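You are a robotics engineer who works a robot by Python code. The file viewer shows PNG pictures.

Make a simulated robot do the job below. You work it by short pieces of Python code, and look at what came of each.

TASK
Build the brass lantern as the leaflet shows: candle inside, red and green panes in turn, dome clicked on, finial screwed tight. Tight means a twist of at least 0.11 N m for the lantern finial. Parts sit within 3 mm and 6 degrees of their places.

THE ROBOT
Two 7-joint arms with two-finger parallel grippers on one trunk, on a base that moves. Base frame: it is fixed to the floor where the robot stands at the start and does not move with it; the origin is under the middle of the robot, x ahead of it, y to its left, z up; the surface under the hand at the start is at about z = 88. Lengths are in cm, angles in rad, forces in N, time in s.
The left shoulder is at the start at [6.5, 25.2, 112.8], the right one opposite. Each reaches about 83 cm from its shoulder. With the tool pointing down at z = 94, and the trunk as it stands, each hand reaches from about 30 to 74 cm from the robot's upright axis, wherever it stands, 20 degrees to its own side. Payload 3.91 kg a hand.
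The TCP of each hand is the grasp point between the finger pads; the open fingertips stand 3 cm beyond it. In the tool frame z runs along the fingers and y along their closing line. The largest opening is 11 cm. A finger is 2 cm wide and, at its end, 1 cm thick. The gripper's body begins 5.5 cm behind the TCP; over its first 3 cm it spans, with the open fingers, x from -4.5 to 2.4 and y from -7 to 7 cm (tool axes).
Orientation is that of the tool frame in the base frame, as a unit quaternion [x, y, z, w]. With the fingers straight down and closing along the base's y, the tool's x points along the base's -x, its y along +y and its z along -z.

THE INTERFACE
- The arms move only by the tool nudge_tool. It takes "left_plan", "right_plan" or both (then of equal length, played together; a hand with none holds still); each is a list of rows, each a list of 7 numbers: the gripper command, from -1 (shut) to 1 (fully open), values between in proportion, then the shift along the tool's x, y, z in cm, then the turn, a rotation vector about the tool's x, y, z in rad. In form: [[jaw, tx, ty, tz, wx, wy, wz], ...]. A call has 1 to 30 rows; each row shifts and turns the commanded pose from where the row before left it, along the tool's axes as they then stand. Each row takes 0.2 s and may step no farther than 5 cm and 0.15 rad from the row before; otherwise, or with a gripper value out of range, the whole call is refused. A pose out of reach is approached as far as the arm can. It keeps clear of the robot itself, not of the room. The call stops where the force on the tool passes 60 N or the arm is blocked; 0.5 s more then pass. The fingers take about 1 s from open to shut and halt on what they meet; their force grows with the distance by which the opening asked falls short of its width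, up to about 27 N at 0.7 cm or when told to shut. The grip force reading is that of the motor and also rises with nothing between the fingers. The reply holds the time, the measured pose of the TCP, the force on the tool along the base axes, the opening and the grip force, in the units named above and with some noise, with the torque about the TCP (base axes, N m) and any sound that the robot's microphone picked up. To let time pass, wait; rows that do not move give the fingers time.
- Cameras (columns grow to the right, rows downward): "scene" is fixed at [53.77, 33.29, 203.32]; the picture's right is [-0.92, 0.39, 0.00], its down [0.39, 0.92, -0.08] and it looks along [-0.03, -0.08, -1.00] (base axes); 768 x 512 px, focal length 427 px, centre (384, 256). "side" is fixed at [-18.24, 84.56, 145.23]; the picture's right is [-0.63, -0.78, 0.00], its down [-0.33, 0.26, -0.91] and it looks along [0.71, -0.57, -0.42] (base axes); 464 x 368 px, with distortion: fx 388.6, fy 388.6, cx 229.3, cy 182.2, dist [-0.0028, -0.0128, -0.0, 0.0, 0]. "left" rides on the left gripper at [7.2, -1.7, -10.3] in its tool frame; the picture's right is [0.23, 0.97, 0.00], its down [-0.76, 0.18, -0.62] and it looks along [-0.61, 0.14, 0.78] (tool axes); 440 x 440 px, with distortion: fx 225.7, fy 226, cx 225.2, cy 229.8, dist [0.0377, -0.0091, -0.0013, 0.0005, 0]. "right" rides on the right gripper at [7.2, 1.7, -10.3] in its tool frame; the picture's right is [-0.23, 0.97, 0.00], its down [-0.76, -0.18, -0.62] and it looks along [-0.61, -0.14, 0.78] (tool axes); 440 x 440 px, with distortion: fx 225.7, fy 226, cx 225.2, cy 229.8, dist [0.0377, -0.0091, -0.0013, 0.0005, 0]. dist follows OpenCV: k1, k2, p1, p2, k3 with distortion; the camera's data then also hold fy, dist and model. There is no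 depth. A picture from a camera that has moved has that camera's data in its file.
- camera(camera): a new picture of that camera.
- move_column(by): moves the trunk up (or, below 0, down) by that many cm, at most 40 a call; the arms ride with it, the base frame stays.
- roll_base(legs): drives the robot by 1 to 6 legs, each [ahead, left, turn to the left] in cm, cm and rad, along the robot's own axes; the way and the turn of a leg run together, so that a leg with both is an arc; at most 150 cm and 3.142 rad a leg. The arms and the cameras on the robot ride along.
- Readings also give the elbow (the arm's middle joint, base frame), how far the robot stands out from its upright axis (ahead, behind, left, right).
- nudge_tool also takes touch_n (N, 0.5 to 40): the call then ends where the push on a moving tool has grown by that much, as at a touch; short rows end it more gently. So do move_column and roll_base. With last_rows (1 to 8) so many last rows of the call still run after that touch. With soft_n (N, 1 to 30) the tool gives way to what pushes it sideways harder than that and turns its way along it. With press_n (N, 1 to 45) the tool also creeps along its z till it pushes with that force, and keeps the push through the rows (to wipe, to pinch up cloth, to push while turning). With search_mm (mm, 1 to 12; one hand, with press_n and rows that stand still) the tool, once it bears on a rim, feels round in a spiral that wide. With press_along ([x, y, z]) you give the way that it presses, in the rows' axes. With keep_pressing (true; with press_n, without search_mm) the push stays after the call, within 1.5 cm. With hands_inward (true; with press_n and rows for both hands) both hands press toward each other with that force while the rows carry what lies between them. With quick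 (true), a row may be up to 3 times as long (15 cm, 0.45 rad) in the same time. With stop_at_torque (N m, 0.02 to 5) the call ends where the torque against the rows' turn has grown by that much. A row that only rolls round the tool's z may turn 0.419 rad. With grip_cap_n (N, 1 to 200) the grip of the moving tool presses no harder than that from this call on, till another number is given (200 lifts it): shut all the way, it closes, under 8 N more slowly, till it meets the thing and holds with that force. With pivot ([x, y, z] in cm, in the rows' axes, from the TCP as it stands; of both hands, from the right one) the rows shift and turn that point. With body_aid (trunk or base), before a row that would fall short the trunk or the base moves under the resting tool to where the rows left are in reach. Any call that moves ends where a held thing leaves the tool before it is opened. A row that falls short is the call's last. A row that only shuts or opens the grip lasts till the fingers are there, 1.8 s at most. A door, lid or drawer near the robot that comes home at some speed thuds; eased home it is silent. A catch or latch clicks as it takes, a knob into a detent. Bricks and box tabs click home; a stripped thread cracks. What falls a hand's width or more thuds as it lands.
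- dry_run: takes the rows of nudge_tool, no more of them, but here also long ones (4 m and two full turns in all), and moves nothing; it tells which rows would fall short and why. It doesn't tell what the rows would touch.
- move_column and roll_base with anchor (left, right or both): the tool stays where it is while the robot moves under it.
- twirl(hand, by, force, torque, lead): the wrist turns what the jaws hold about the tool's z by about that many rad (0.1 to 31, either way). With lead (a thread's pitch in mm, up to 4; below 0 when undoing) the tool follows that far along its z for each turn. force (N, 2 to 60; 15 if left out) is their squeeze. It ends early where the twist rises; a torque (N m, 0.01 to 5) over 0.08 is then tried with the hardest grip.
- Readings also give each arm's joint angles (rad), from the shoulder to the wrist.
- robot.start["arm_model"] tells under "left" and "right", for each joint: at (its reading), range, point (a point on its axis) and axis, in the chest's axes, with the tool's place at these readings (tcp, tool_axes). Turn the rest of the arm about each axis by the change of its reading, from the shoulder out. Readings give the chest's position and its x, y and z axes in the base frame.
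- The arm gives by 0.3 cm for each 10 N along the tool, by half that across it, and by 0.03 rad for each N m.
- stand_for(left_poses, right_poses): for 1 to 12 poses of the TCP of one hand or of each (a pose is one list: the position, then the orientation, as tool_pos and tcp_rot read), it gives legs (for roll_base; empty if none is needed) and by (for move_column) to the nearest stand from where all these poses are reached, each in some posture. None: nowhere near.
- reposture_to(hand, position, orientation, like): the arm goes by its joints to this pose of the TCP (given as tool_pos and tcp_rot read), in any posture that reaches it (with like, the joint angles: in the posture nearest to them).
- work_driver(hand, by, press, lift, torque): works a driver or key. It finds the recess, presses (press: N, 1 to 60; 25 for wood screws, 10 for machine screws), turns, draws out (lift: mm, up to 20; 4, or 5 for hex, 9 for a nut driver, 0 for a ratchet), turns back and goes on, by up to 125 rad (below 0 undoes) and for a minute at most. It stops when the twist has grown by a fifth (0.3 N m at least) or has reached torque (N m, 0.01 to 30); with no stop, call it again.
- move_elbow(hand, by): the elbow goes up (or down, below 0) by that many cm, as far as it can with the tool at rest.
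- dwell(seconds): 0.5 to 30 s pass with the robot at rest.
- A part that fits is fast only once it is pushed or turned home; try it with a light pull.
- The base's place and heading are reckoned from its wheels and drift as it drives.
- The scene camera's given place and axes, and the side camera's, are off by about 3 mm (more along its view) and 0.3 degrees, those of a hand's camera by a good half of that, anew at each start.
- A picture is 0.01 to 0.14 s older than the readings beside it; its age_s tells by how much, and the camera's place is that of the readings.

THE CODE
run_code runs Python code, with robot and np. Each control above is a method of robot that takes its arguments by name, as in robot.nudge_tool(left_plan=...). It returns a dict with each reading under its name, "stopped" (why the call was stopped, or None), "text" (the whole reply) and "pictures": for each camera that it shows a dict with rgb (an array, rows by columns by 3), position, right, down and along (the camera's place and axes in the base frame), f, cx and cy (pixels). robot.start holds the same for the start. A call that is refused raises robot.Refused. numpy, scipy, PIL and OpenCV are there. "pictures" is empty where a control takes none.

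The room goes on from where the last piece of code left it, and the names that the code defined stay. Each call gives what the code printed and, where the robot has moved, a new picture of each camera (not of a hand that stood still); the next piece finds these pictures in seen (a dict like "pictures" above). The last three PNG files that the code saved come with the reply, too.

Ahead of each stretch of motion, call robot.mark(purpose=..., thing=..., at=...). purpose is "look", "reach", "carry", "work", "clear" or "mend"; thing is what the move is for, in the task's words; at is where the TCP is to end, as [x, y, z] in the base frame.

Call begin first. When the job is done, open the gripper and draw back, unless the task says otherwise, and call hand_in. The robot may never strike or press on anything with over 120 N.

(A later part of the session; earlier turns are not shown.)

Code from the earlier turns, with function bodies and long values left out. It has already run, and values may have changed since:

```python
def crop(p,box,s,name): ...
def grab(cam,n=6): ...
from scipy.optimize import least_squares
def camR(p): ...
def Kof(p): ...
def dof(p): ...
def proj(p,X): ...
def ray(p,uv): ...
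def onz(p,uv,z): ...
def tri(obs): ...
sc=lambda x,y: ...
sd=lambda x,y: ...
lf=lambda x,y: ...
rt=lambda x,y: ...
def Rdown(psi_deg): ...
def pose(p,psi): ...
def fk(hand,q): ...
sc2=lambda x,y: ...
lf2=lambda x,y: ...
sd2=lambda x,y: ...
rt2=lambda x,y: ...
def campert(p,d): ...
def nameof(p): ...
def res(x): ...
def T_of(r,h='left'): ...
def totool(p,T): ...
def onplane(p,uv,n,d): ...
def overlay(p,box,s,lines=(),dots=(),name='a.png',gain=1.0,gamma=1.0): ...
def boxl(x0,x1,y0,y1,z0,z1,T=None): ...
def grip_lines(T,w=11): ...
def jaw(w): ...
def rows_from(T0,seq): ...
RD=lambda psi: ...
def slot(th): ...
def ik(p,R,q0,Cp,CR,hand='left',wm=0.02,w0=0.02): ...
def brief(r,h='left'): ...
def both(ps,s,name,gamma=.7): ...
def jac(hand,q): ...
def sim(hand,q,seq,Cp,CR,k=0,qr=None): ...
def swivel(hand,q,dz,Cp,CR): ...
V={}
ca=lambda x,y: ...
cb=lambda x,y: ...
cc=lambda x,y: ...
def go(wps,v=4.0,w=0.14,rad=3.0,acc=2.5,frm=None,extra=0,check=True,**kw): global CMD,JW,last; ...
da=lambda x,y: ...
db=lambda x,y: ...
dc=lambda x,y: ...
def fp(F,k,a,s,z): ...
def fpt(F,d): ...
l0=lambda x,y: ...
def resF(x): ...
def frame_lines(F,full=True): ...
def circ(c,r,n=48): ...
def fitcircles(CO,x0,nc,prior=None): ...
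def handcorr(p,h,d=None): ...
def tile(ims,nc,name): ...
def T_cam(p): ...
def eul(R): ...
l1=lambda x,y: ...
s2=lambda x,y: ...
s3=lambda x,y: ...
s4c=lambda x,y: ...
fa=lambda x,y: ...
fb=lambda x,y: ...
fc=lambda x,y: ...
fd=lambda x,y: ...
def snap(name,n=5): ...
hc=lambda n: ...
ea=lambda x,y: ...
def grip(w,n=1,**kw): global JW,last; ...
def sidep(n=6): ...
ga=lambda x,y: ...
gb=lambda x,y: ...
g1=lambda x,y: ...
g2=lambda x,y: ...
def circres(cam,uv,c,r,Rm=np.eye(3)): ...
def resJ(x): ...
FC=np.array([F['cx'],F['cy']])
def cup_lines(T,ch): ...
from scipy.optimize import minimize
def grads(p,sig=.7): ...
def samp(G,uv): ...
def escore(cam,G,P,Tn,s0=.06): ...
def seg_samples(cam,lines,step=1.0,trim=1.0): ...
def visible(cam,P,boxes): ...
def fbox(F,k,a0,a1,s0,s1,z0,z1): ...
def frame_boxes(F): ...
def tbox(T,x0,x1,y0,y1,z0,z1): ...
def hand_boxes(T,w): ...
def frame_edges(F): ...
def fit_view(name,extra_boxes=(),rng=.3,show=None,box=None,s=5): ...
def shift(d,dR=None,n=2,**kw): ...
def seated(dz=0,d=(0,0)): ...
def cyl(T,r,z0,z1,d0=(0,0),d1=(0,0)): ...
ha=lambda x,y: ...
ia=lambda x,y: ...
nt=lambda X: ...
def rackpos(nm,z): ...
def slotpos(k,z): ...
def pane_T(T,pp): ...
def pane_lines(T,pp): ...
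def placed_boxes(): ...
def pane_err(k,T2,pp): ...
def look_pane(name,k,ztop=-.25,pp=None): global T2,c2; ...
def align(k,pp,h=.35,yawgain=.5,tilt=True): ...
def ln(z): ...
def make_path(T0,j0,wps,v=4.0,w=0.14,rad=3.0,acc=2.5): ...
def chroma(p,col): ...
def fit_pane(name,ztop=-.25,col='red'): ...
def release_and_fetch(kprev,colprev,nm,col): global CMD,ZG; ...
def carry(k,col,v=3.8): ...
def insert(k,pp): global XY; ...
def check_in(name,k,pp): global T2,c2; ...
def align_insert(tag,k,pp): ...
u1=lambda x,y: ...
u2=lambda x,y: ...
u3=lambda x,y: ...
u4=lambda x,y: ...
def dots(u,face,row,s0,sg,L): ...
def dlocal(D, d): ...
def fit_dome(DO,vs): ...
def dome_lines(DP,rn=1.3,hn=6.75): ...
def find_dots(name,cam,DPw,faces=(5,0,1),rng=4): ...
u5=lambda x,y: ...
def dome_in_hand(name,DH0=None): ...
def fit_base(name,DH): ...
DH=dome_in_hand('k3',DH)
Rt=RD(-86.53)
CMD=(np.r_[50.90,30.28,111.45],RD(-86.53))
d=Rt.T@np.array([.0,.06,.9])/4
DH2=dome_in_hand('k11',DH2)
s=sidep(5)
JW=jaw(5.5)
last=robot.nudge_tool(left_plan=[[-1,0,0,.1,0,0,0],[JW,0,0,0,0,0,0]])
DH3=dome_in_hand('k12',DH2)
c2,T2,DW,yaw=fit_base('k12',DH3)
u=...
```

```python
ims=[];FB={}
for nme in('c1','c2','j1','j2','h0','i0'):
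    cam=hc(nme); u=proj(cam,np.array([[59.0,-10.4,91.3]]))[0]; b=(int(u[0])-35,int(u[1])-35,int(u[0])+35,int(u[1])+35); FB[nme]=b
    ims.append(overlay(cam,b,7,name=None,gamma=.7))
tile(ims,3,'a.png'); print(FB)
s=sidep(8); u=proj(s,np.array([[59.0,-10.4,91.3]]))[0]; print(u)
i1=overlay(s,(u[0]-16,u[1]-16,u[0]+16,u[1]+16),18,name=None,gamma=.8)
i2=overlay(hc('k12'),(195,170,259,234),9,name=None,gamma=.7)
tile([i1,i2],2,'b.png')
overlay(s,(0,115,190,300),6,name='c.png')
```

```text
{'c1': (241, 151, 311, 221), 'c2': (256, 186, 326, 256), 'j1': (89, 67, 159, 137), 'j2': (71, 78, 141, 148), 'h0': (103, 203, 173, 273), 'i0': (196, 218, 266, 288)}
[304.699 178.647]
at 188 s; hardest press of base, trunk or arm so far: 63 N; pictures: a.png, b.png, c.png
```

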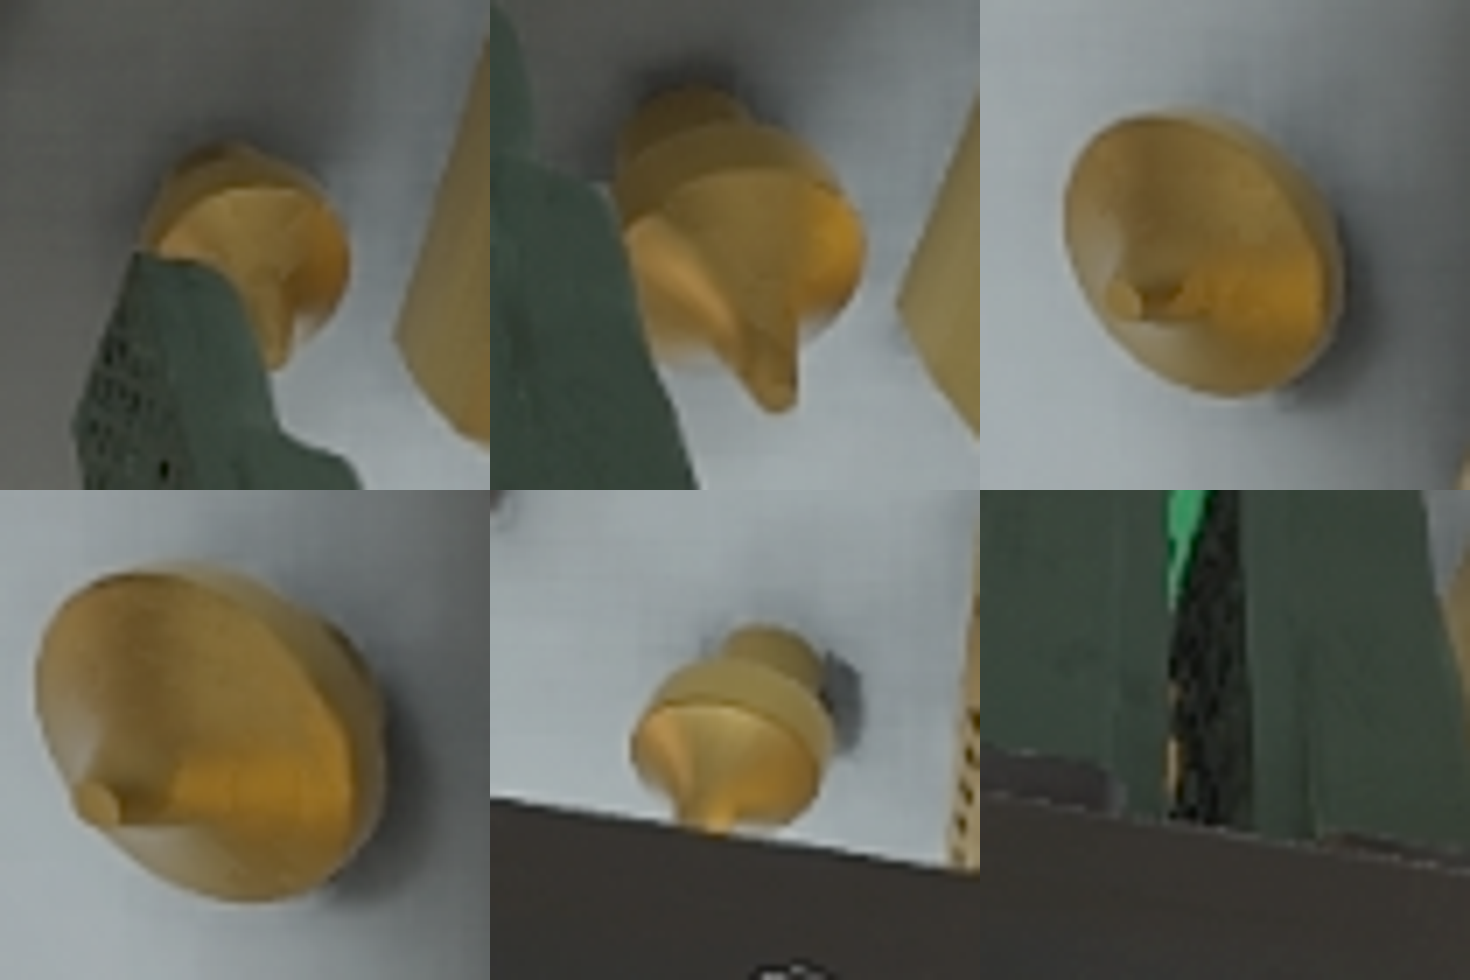

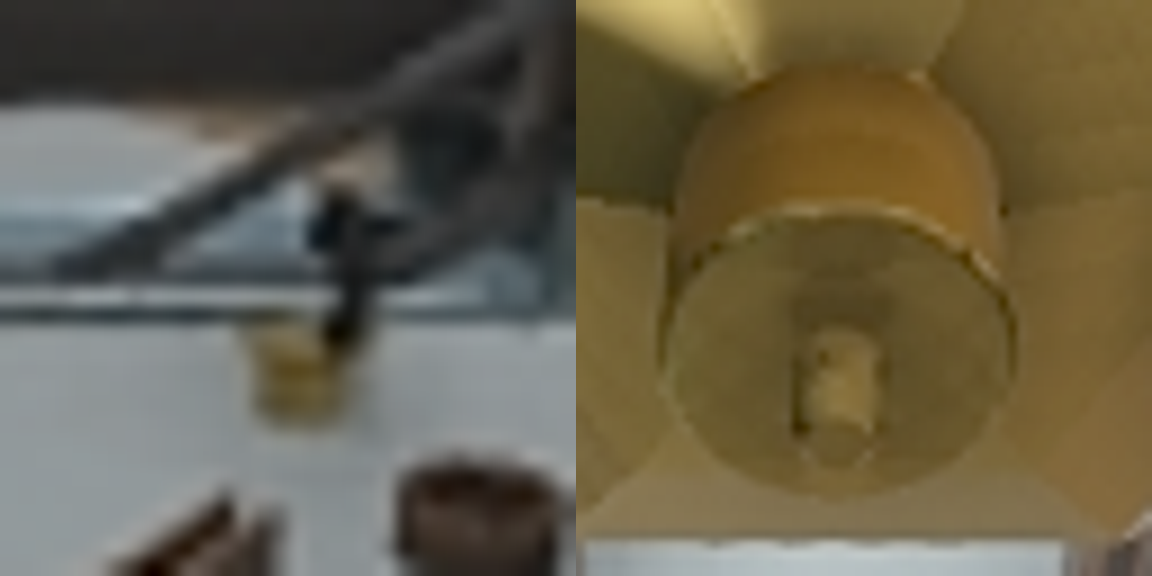

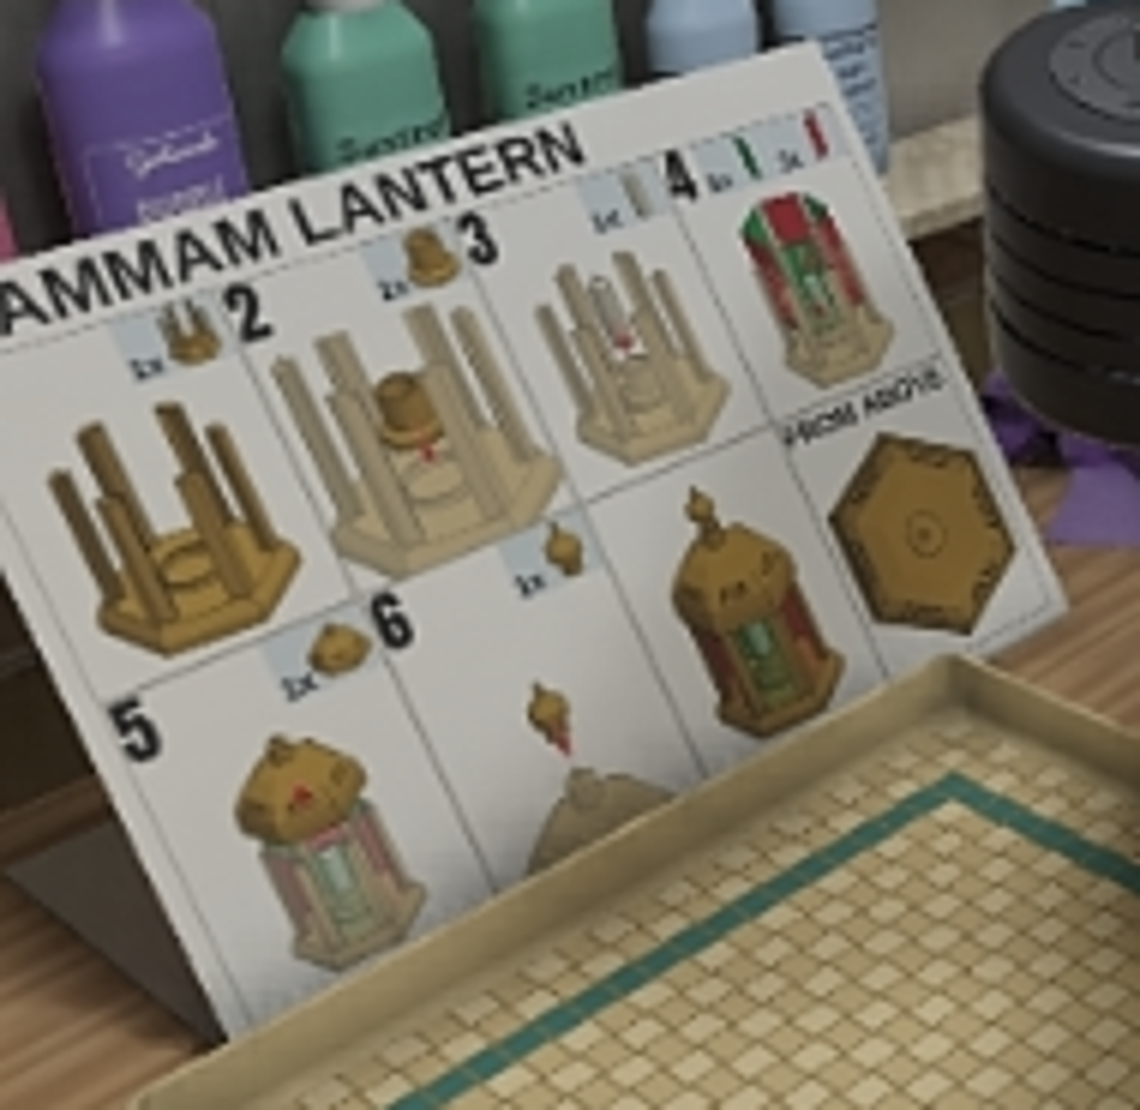

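```python
org={'c1':(0,0),'c2':(490,0),'j1':(980,0),'j2':(0,490),'h0':(490,490)}
def pts(n,L): return (np.array(L,float)-org[n])/7+FB[n][:2]
OB=[('c1','top',[(165,240),(200,203),(250,188),(300,195),(335,220),(350,260),(340,305)]),('c1','bot',[(165,195),(200,165),(280,162)]),
('c2','top',[(625,235),(660,195),(720,170),(780,168),(830,185),(865,240),(850,295)]),('c2','bot',[(630,170),(680,135),(740,122),(800,140)]),('c2','foot',[(630,120),(660,92),(700,85),(740,105)]),('c2','tip',[(778,398)]),
('j1','top',[(1063,210),(1080,150),(1140,118),(1220,135),(1290,200),(1322,290),(1300,360),(1230,395),(1150,365),(1085,290)]),('j1','tip',[(1124,298)]),
('j2','top',[(35,680),(60,610),(140,572),(230,600),(310,680),(352,790),(325,870),(250,903),(160,875),(60,770)]),('j2','tip',[(98,803)]),('j2','bot',[(240,572),(320,630),(375,710)]),
('h0','top',[(630,745),(660,710),(720,700),(780,720),(820,765),(800,810),(660,795)]),('h0','bot',[(690,665),(740,660),(800,685)]),('h0','foot',[(730,637),(765,624),(805,640)])]
def cres(cam,c,r,uv):
    th=np.linspace(0,2*np.pi,720); P=proj(cam,np.c_[c[0]+r*np.cos(th),c[1]+r*np.sin(th),np.full(720,c[2])]); cc=P.mean(0)
    out=[]
    for u in uv:
        i=np.argmin(((P-u)**2).sum(1)); t=P[(i+1)%719]-P[(i-1)%719]; nn=np.array([t[1],-t[0]]); nn/=np.linalg.norm(nn); nn*=np.sign(nn@(P[i]-cc)); out.append((u-P[i])@nn)
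    return np.array(out)
nm=list(org)
def f(p):
    x,y,r,z1,z0,rf,zt,zm=p[:8]; res=[]
    for n,k,L in OB:
        cam=campert(hc(n),np.r_[p[8+3*nm.index(n):11+3*nm.index(n)],0,0,0]); uv=pts(n,L)
        if k=='tip': res+=list((proj(cam,np.array([[x,y,zt]]))-uv).ravel())
        else: res+=list(cres(cam,(x,y,dict(top=z1,bot=z0,foot=zm)[k]),rf if k=='foot' else r,uv))
    return np.r_[np.array(res)/.4,p[8:]/.07,(zm-88.85)/.2]
s=least_squares(f,np.r_[59,-10.4,1.5,91.5,90.6,.9,94,88.85,np.zeros(15)],diff_step=None,x_scale=.1); print(s.x[:8],s.x[8:].reshape(5,3),np.sqrt(np.mean(s.fun**2)))
FI=s.x[:8].copy()
def fin_lines(FI): 
    x,y,r,z1,z0,rf,zt,zm=FI
    return [circ(np.array([x,y,z1]),r),circ(np.array([x,y,z0]),r),circ(np.array([x,y,zm]),rf),circ(np.array([x,y,zt]),.2)]
tile([overlay(hc(n),FB[n],7,lines=fin_lines(FI),name=None,gamma=.7) for n in nm],3,'a.png')
```

```text
[ 58.913 -10.558   1.454  91.79   90.869   0.813  93.901  88.995] [[-0.075  0.017 -0.043]
 [ 0.029 -0.076  0.046]
 [ 0.019  0.067 -0.026]
 [ 0.128  0.002 -0.043]
 [-0.101 -0.01   0.047]] 0.6932225488816842
at 188 s; hardest press of base, trunk or arm so far: 63 N; pictures: a.png
```

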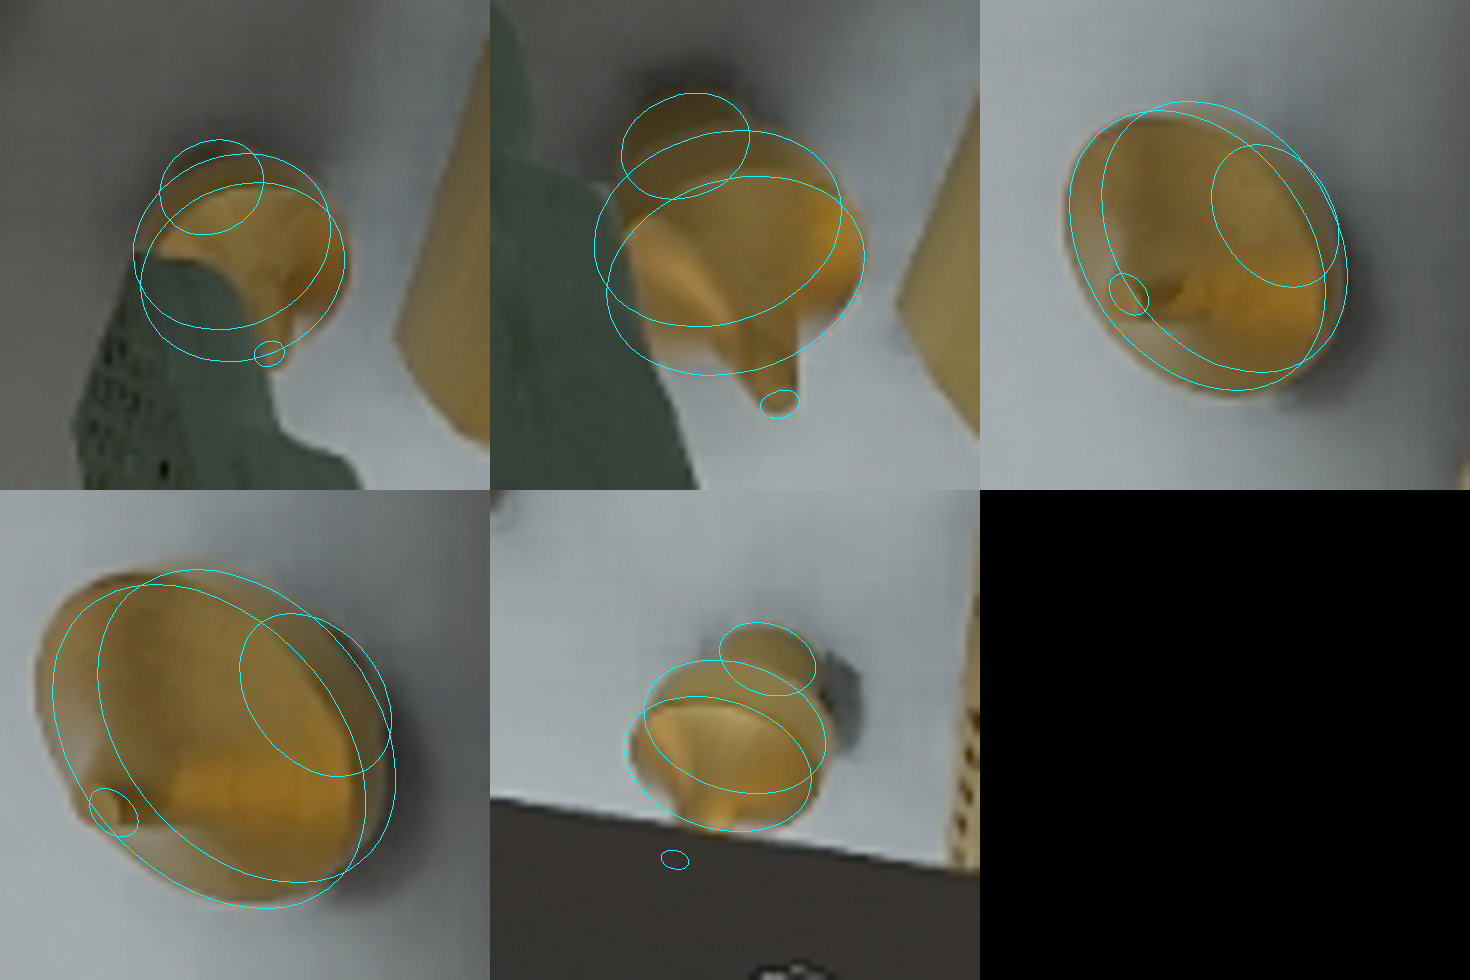

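```python
print(V['j2']['T'][0],eul(V['j2']['T'][1]),V['c2']['T'][0],eul(V['c2']['T'][1]))
STUD_REF={n:(V[n]['T'],dome_in_hand(n,DH2)) for n in('k5','k6','k9','k11','k12')}
CMD=(np.r_[50.92,30.28,110.95],RD(-86.53))
robot.mark(purpose='reach',thing='finial',at=[58.91,-10.56,92.5])
go([(np.r_[50.92,30.28,116.0],RD(-86.53),jaw(5.5),3.0),(np.r_[54.5,12,114.0],RD(-86.53),jaw(5.5),8),(np.r_[58.91,-10.56,102],RD(-86.53),jaw(5.5),4),(np.r_[58.91,-10.56,96.2],RD(-86.53),jaw(5.5),0,1.8)],extra=1)
c=snap('m0')
u=proj(c,np.array([[FI[0],FI[1],91.3]]))[0]; b=(int(u[0])-50,int(u[1])-50,int(u[0])+50,int(u[1])+50); print(b)
overlay(c,b,9,lines=fin_lines(FI),name='a.png',gamma=.7)
```

```text
[67.635 -7.276 99.145] [-59.952  -0.159  -0.358] [52.689 -8.464 96.014] [-86.991   0.014  -0.46 ]
k5 dome in hand [-0.131 -0.041  9.79 ] axis [-0.005  0.001 -1.   ] n 27 rms px 0.053
k6 dome in hand [-0.132 -0.037  9.788] axis [-0.005  0.    -1.   ] n 27 rms px 0.052
k9 dome in hand [-0.136 -0.036  9.788] axis [-0.004  0.001 -1.   ] n 27 rms px 0.051
k11 dome in hand [-0.053 -0.06   9.533] axis [-0.006  0.004 -1.   ] n 27 rms px 0.068
k12 dome in hand [ 0.037 -0.016  9.635] axis [-0.005  0.003 -1.   ] n 27 rms px 0.066
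18 rows; cmd [ 58.91 -10.56  96.2 ] t 191.8 pos [ 58.79 -10.39  96.19] yaw,tilt [-86.598  -0.407  -0.069] F [-0.6, 0.5, -0.5] M [-0.02, 0.0, 0.0] open 5.51 gf 0.0 stopped None
    left_joint angles: [1.656, -0.115, -1.59, 1.096, 1.424, -1.496, -0.293] | left joints allow a turn about the tool's z of: [2.618, -3.316] | hardest press of base, trunk or arm so far: 63 N | stops so far: 2
m0 settled [ 58.748 -10.522  96.239] [-86.468  -0.173  -0.053] off cmd [-0.162  0.038  0.039]
(175, 130, 275, 230)
at 192 s; hardest press of base, trunk or arm so far: 63 N; pictures: scene, left, side, a.png
```

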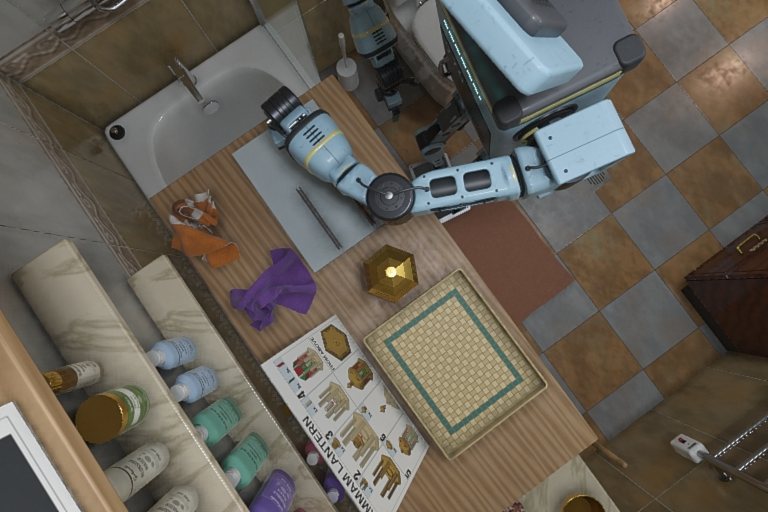

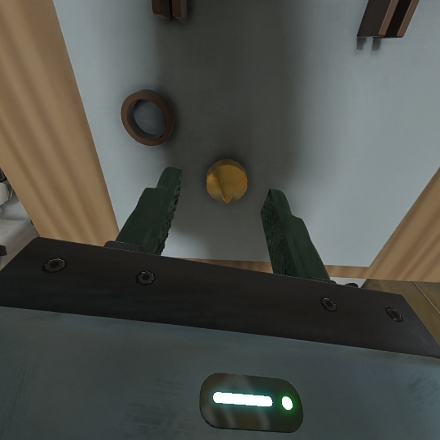

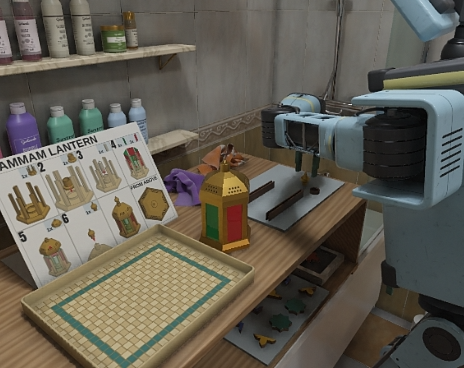

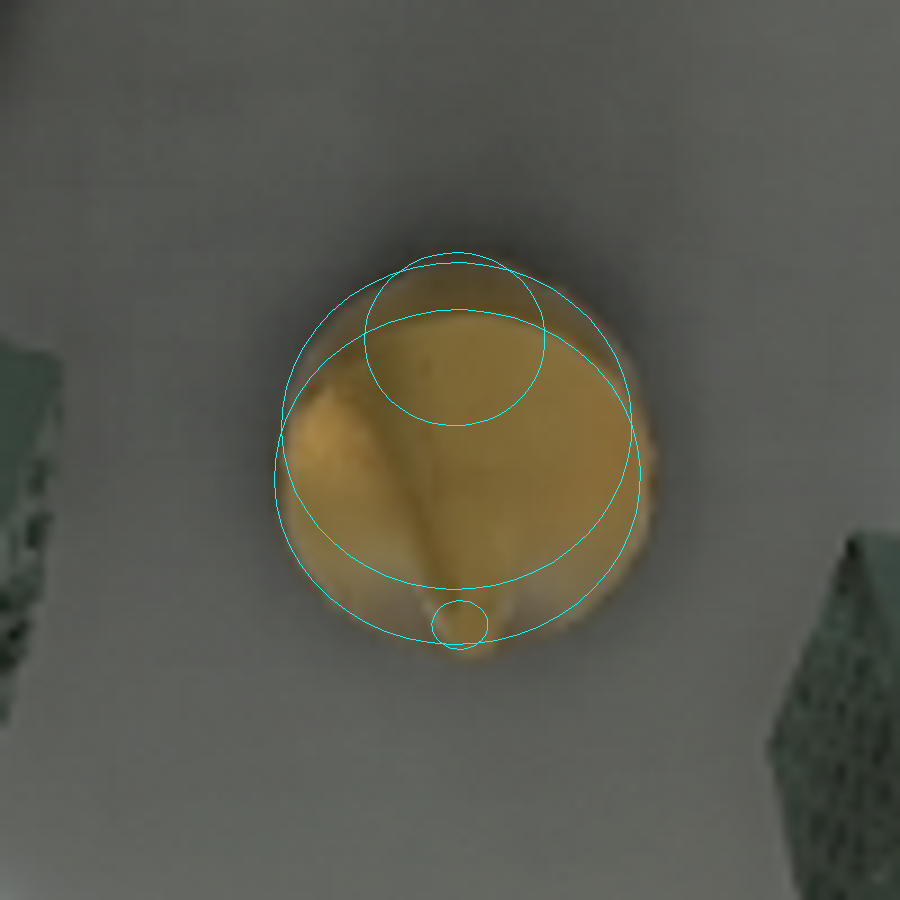

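```python
def fin_edges(cam,c,Rm=np.eye(3),FI_=None,mask=None):
    """c: centre of band's top edge; returns sample points and tangents of its visible edges"""
    x,y,r,z1,z0,rf,zt,zm=FI if FI_ is None else FI_
    v=Rm.T@(cam['position']-c); a0=np.arctan2(v[1],v[0]); P=[];T=[]
    for (rr,dz,hw,n) in((r,0,np.pi,110),(r,z0-z1,1.25,40),(.21,zt-z1,np.pi,10)):
        a=a0+np.linspace(-hw,hw,n,endpoint=False); P+=[np.c_[rr*np.cos(a),rr*np.sin(a),dz+0*a]]; T+=[np.c_[-np.sin(a),np.cos(a),0*a]]
    return np.concatenate(P)@Rm.T+c,np.concatenate(T)@Rm.T
def fit_fin(name,c0,freez=False):
    cam=hc(name); G=grads(cam,.6); T=V[name]['T']
    def cost(d):
        P,Tn=fin_edges(cam,c0+np.r_[d[:2],0]+(d[2]*(c0-cam['position'])/abs((c0-cam['position'])[2]) if freez else 0)); return -escore(cam,G,P,Tn,.03).sum()
    g=np.arange(-.3,.31,.03); b=min((cost([a,c,0]),a,c) for a in g for c in g); d=np.r_[b[1:],0]
    d=minimize(cost,d,method='Nelder-Mead',options=dict(initial_simplex=d+np.r_[np.zeros((1,3)),np.eye(3)*.03])).x
    c=c0+np.r_[d[:2],0]+(d[2]*(c0-cam['position'])/abs((c0-cam['position'])[2]) if freez else 0)
    print(name,'finial at',c,'in tool',T[1].T@(c-T[0])); return c
fc=fit_fin('m0',np.r_[FI[:2],FI[3]]); fit_fin('m0',fc,True)
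e=fc[:2]-V['m0']['T'][0][:2]; print(e)
go([(np.r_[CMD[0][:2]+.55*e,92.5],CMD[1],jaw(4.2))],v=1.2,extra=1,check=False)
c=snap('m1'); fc=fit_fin('m1',fc); fit_fin('m1',fc,True)
FI2=FI.copy(); FI2[:2]=fc[:2]
u=proj(c,np.array([[FI[0],FI[1],91.3]]))[0]; b=(int(u[0])-50,int(u[1])-50,int(u[0])+50,int(u[1])+50); print(b)
overlay(c,b,9,lines=fin_lines(FI2),name='a.png',gamma=.7)
```

```text
m0 finial at [ 59.002 -10.568  91.79 ] in tool [-0.056  0.238  4.45 ]
m0 finial at [ 58.957 -10.447  92.069] in tool [0.067 0.201 4.17 ]
[ 0.255 -0.046]
6 rows; cmd [ 59.05  -10.585  92.5  ] t 193.1 pos [ 58.97 -10.55  92.48] yaw,tilt [-86.514  -0.246  -0.074] F [0.7, -0.8, -0.1] M [0.0, -0.01, -0.02] open 4.39 gf 0.1 stopped None
    left_joint angles: [1.607, -0.136, -1.637, 1.037, 1.405, -1.431, -0.319] | left joints allow a turn about the tool's z of: [2.618, -3.316] | hardest press of base, trunk or arm so far: 63 N | stops so far: 2
m1 settled [ 58.937 -10.451  92.48 ] [-86.369  -0.155  -0.068] off cmd [-0.113  0.134 -0.02 ]
m1 finial at [ 59.003 -10.46   91.79 ] in tool [-0.012  0.064  0.691]
m1 finial at [ 58.973 -10.343  92.004] in tool [0.106 0.042 0.476]
(172, 159, 272, 259)
at 193 s; hardest press of base, trunk or arm so far: 63 N; pictures: scene, left, side, a.png
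```

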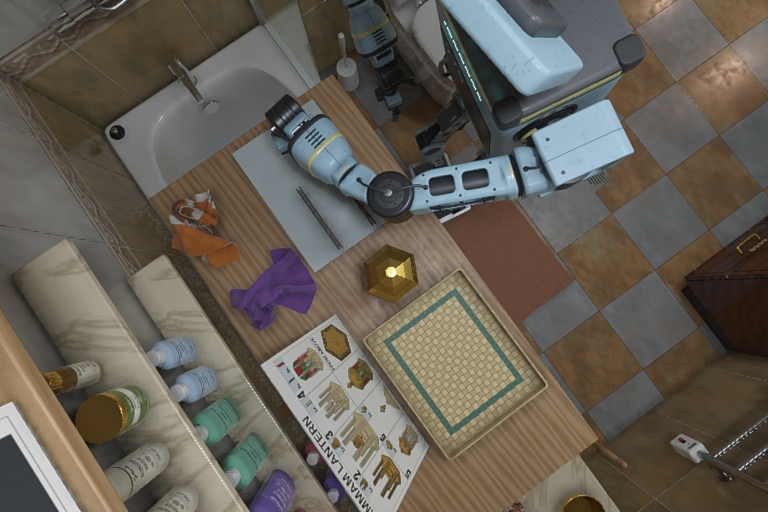

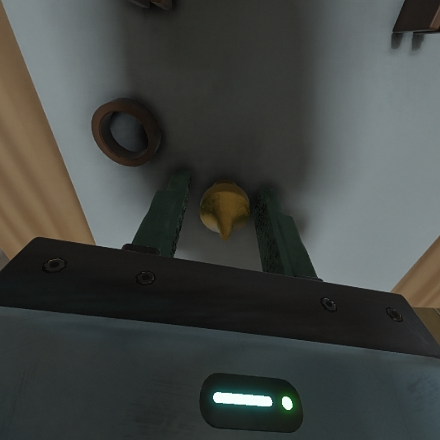

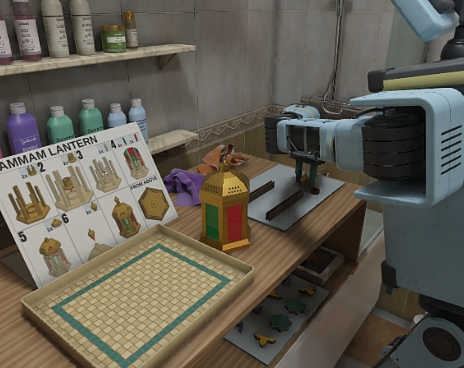

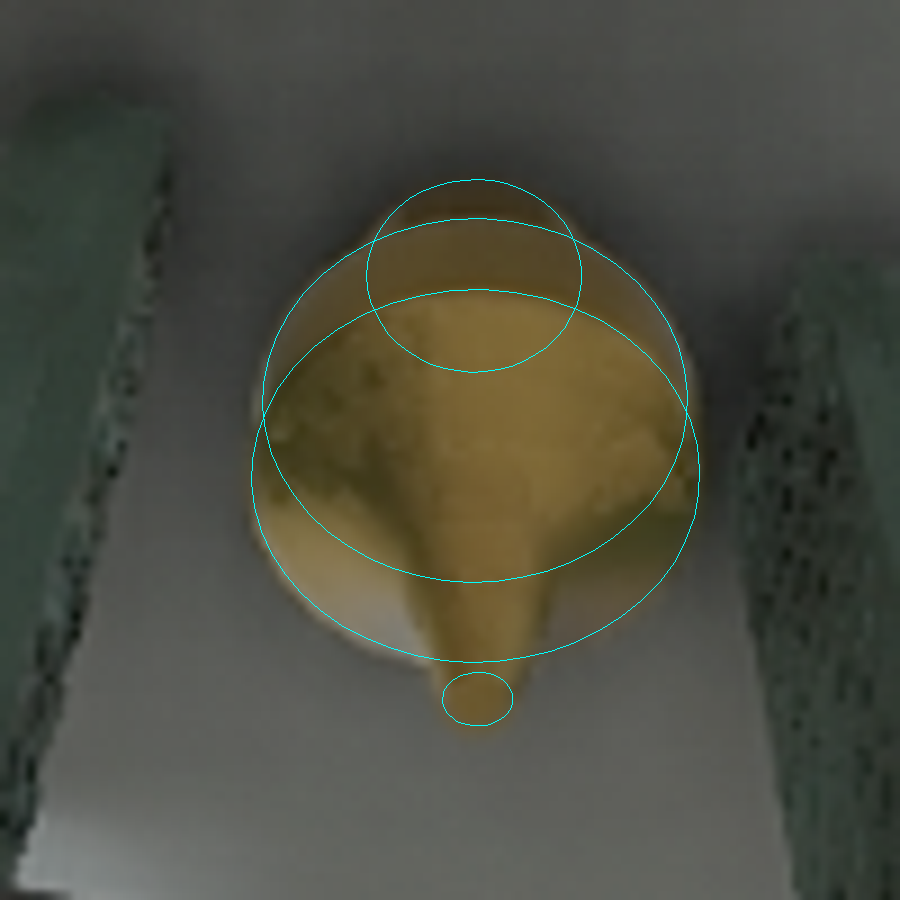

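```python
grip(0,1,grip_cap_n=18)
c=snap('m2'); fc=fit_fin('m2',fc); fit_fin('m2',fc,True)
FI2=FI.copy(); FI2[:2]=fc[:2]
tile([overlay(hc('m1'),b,7,name=None,gamma=.6),overlay(c,b,7,name=None,gamma=.6)],2,'b.png')
overlay(c,b,9,lines=fin_lines(FI2),name='a.png',gamma=.7)
```

```text
t 194.3 pos [ 58.96 -10.58  92.46] yaw,tilt [-86.514  -0.246  -0.074] F [0.5, -0.1, 0.4] M [0.0, -0.03, 0.01] open 2.87 gf 16.5 stopped None
    left_mean force: [0.18, -0.19, -0.07] | left_joint angles: [1.607, -0.136, -1.637, 1.037, 1.405, -1.431, -0.319] | left joints allow a turn about the tool's z of: [2.618, -3.316] | hardest press of base, trunk or arm so far: 63 N | stops so far: 2
m2 settled [ 58.931 -10.486  92.462] [-86.396  -0.138  -0.088] off cmd [-0.119  0.099 -0.038]
m2 finial at [ 58.898 -10.483  91.79 ] in tool [ 0.006 -0.034  0.672]
m2 finial at [ 58.847 -10.323  92.072] in tool [ 0.169 -0.074  0.389]
at 194 s; hardest press of base, trunk or arm so far: 63 N; pictures: scene, left, side, b.png, a.png
```

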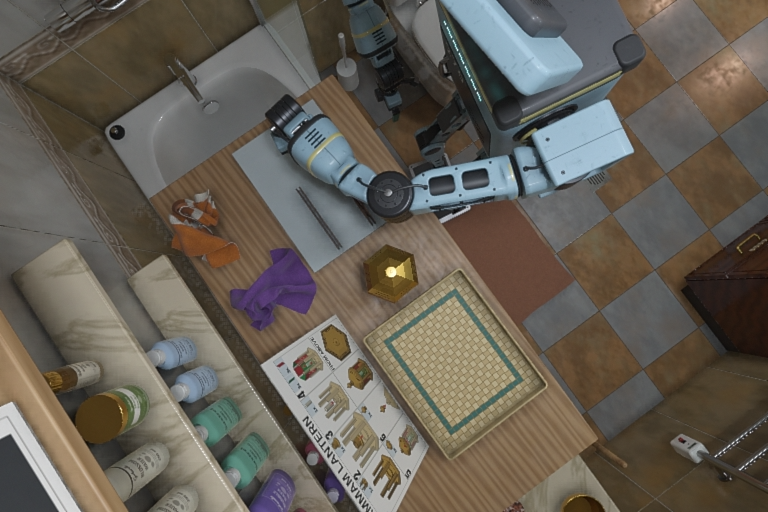

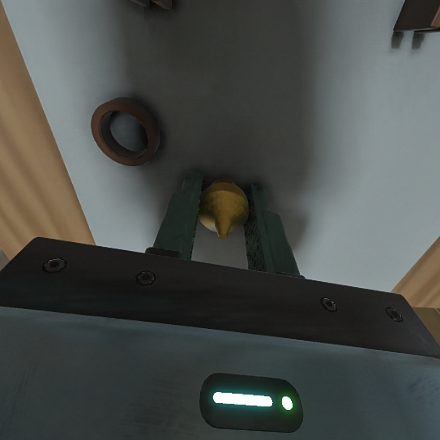

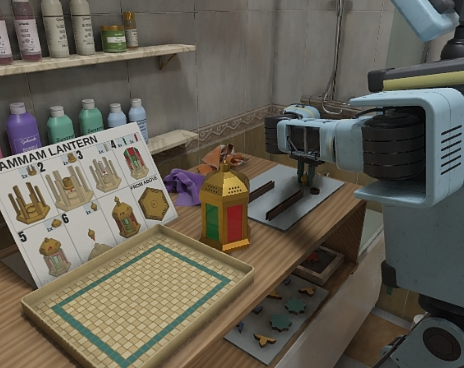

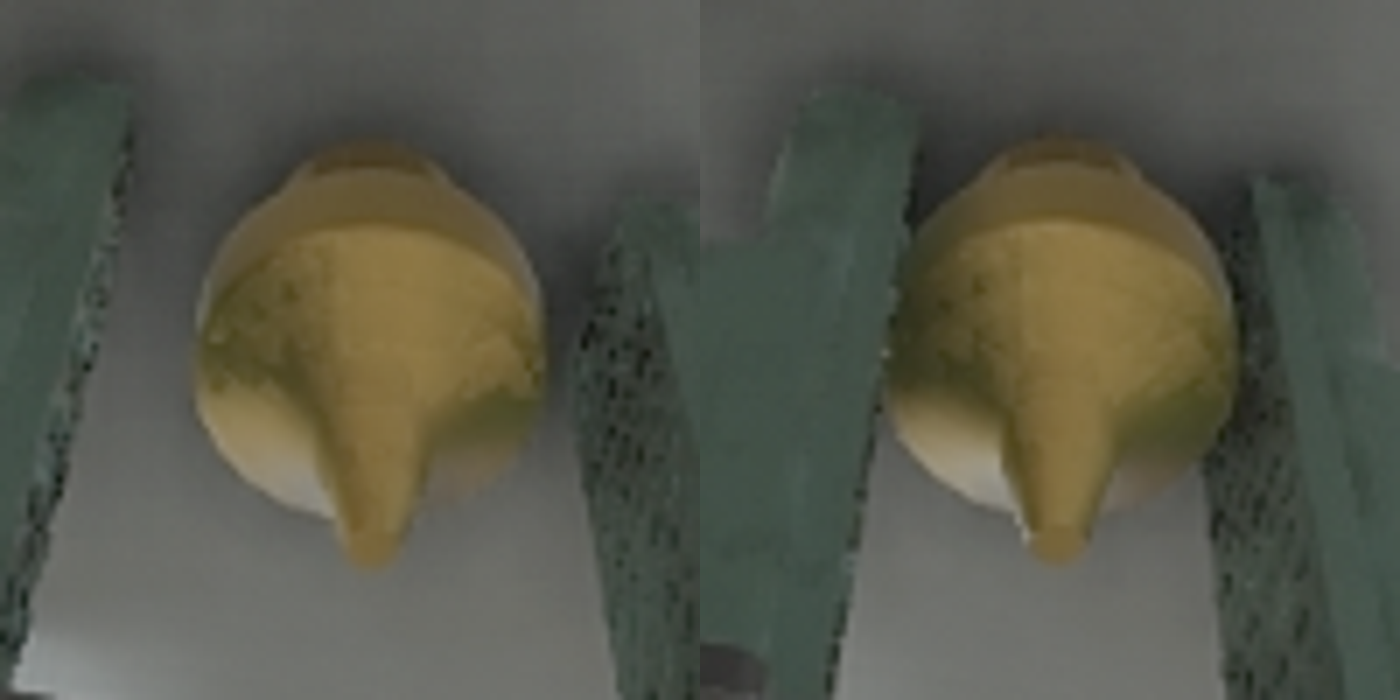

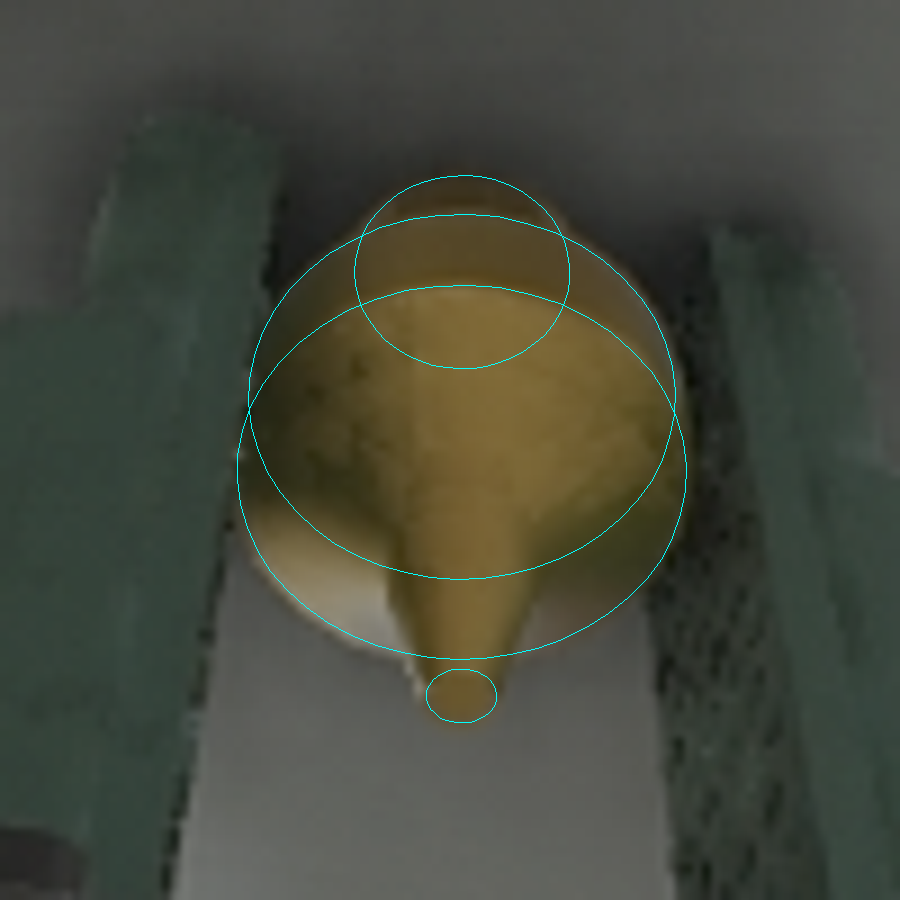

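```python
robot.mark(purpose='carry',thing='finial',at=[50.9,30.3,114.3])
Rf=RD(-86.53)
go([(np.r_[CMD[0][:2],101],Rf,-1,4),(np.r_[54.5,10,116.0],Rf,-1,8),(np.r_[50.9,30.27,119.0],Rf,-1,2.5),(np.r_[50.9,30.27,115.7],Rf,-1,0,1.0)],extra=1)
c=snap('n0'); T=V['n0']['T']
DWs=(np.r_[FC+[-.017,.072],101.39],V['k6']['T'][1]@STUD_REF['k6'][1][1])
def stud(name):
    T=V[name]['T']; DHn=dome_in_hand(name,(T[1].T@(DWs[0]-T[0]),T[1].T@DWs[1]))
    cen=DHn[0]+DHn[1]@[0,0,2.5]; up=T[1].T@[0,0,1]; top=cen+up*(9.477-2.5)
    print('  stud top in tool: by vertical',top,'by fitted tilt',DHn[0]+DHn[1]@[0,0,9.477]); return top,DHn
for n in('k6','k9','k11','k12'): stud(n)
top,DHn=stud('n0')
fc=fit_fin('n0',T[0]+T[1]@[0.006,-.034,.672])
overlay(c,(160,120,290,250),7,name='a.png',gamma=.7)
s=sidep(5); u=proj(s,np.array([[*FC,111]]))[0]
overlay(s,(u[0]-40,u[1]-30,u[0]+40,u[1]+50),11,name='b.png',gamma=.8)
```

```text
20 rows; cmd [ 50.9   30.27 115.7 ] t 198.5 pos [ 51.04  30.49 115.56] yaw,tilt [-86.514  -0.162   0.005] F [-0.8, -0.6, -0.3] M [0.01, 0.01, 0.03] open 2.87 gf 16.1 stopped None
    left_joint angles: [1.953, 1.091, -1.377, 1.979, 1.756, -1.831, -0.593] | left joints allow a turn about the tool's z of: [2.443, -3.491] | hardest press of base, trunk or arm so far: 63 N | stops so far: 2
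n0 settled [ 51.167  30.434 115.565] [-86.513  -0.029  -0.062] off cmd [ 0.267  0.164 -0.135]
k6 dome in hand [-0.132 -0.037  9.788] axis [-0.005  0.    -1.   ] n 27 rms px 0.052
  stud top in tool: by vertical [-0.15  -0.04   0.311] by fitted tilt [-0.179 -0.033  0.311]
k9 dome in hand [-0.136 -0.036  9.788] axis [-0.004  0.001 -1.   ] n 27 rms px 0.051
  stud top in tool: by vertical [-0.151 -0.042  0.311] by fitted tilt [-0.177 -0.031  0.311]
k11 dome in hand [-0.053 -0.06   9.533] axis [-0.006  0.004 -1.   ] n 27 rms px 0.068
  stud top in tool: by vertical [-0.073 -0.031  0.056] by fitted tilt [-0.111 -0.024  0.056]
k12 dome in hand [ 0.037 -0.016  9.635] axis [-0.005  0.003 -1.   ] n 27 rms px 0.066
  stud top in tool: by vertical [0.022 0.018 0.158] by fitted tilt [-0.011  0.011  0.158]
n0 dome in hand [-0.153 -0.11  14.17 ] axis [-0.002  0.001 -1.   ] n 27 rms px 0.062
  stud top in tool: by vertical [-0.166 -0.105  4.693] by fitted tilt [-0.173 -0.103  4.693]
n0 finial at [ 51.132  30.427 114.893] in tool [-0.005 -0.035  0.672]
at 199 s; hardest press of base, trunk or arm so far: 63 N; pictures: scene, left, side, a.png, b.png
```

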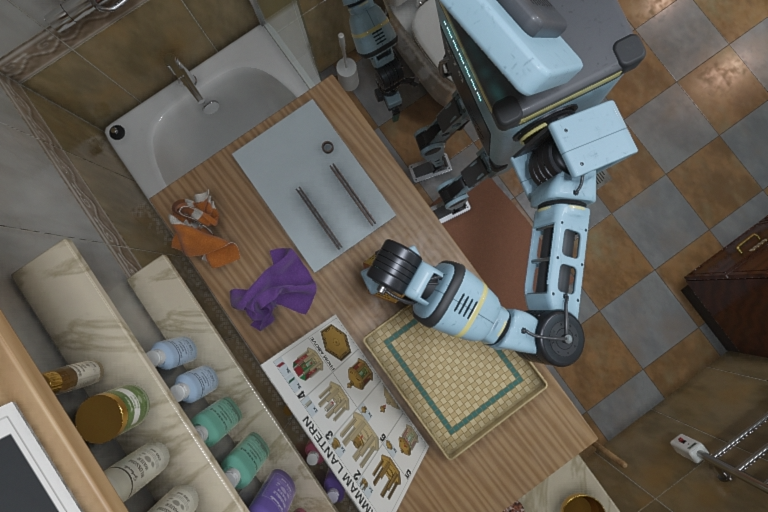

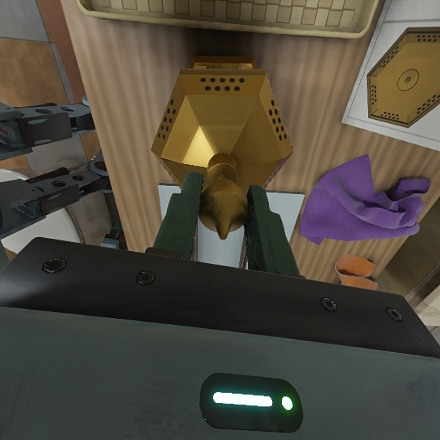

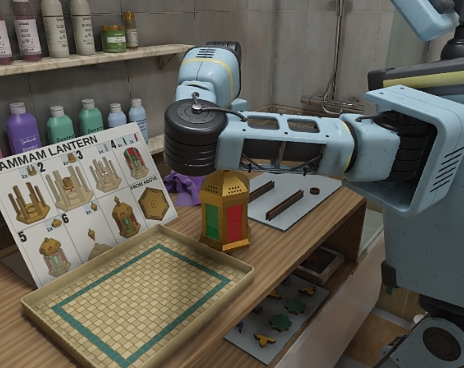

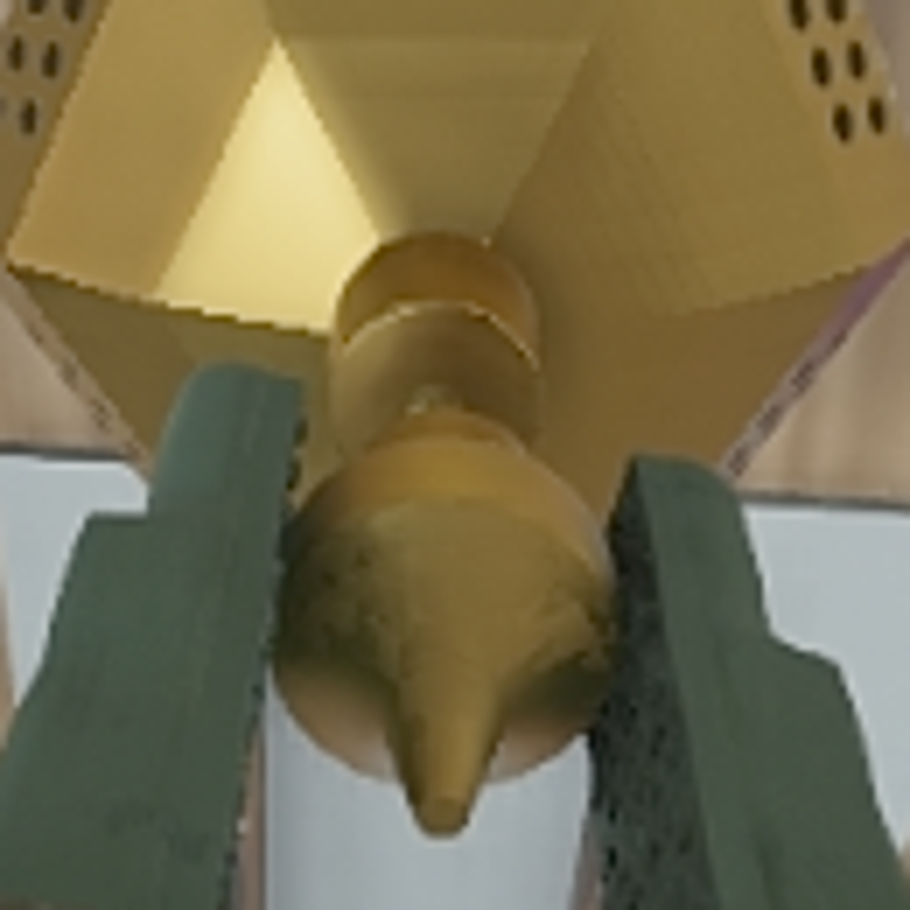

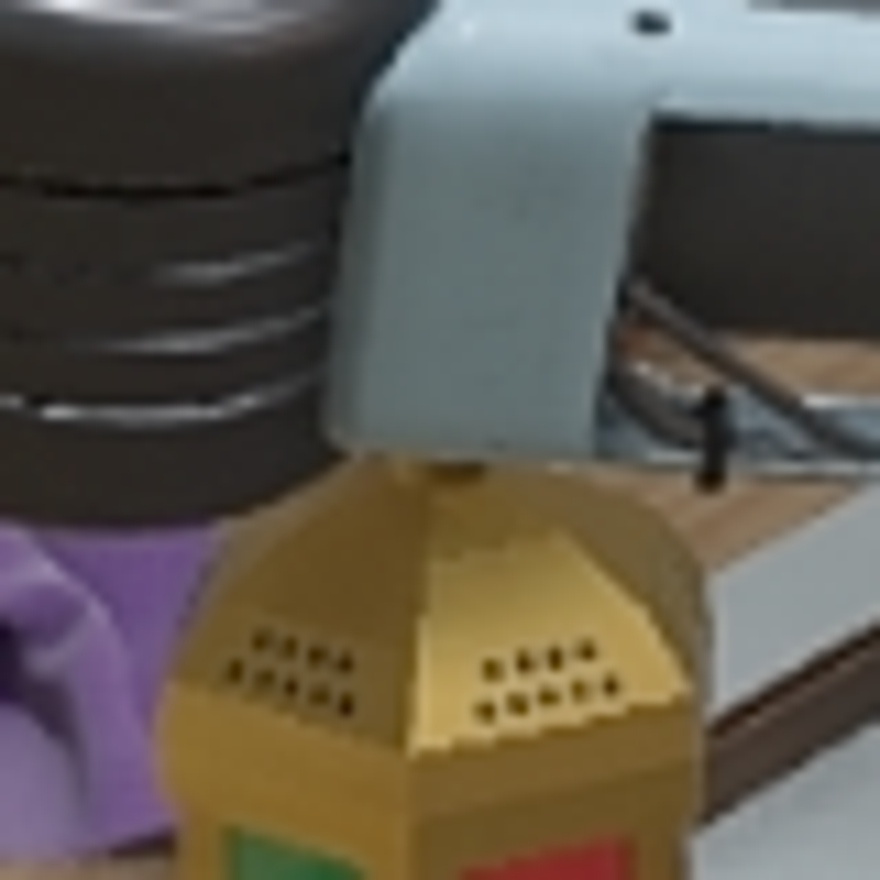

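```python
FH=np.array([0.02,-.035])
e=T[1]@np.r_[top[:2]-FH,0]; print(e)
go([(CMD[0]+np.r_[.5*e[:2],-.75],Rf,-1)],v=.25,extra=1,check=False,touch_n=2.5)
c=snap('n1'); T=V['n1']['T']; top,DHn=stud('n1')
overlay(c,(160,120,290,250),7,name='a.png',gamma=.7)
```

```text
[-0.059 -0.19   0.   ]
6 rows; cmd [ 50.871  30.175 114.95 ] t 199.9 pos [ 50.95  30.38 114.72] yaw,tilt [-86.514  -0.162   0.005] F [0.4, -0.4, -0.7] M [0.0, -0.02, -0.03] open 2.87 gf 16.4 stopped None
    left_joint angles: [1.936, 1.096, -1.382, 1.995, 1.744, -1.813, -0.586] | left joints allow a turn about the tool's z of: [2.443, -3.491] | hardest press of base, trunk or arm so far: 63 N | stops so far: 2
n1 settled [ 50.792  30.448 114.767] [-86.44   -0.01   -0.003] off cmd [-0.078  0.272 -0.183]
n1 dome in hand [ 0.035  0.063 13.363] axis [-0.008  0.    -1.   ] n 27 rms px 0.067
  stud top in tool: by vertical [0.014 0.065 3.886] by fitted tilt [-0.043  0.067  3.886]
at 200 s; hardest press of base, trunk or arm so far: 63 N; pictures: scene, left, side, a.png
```

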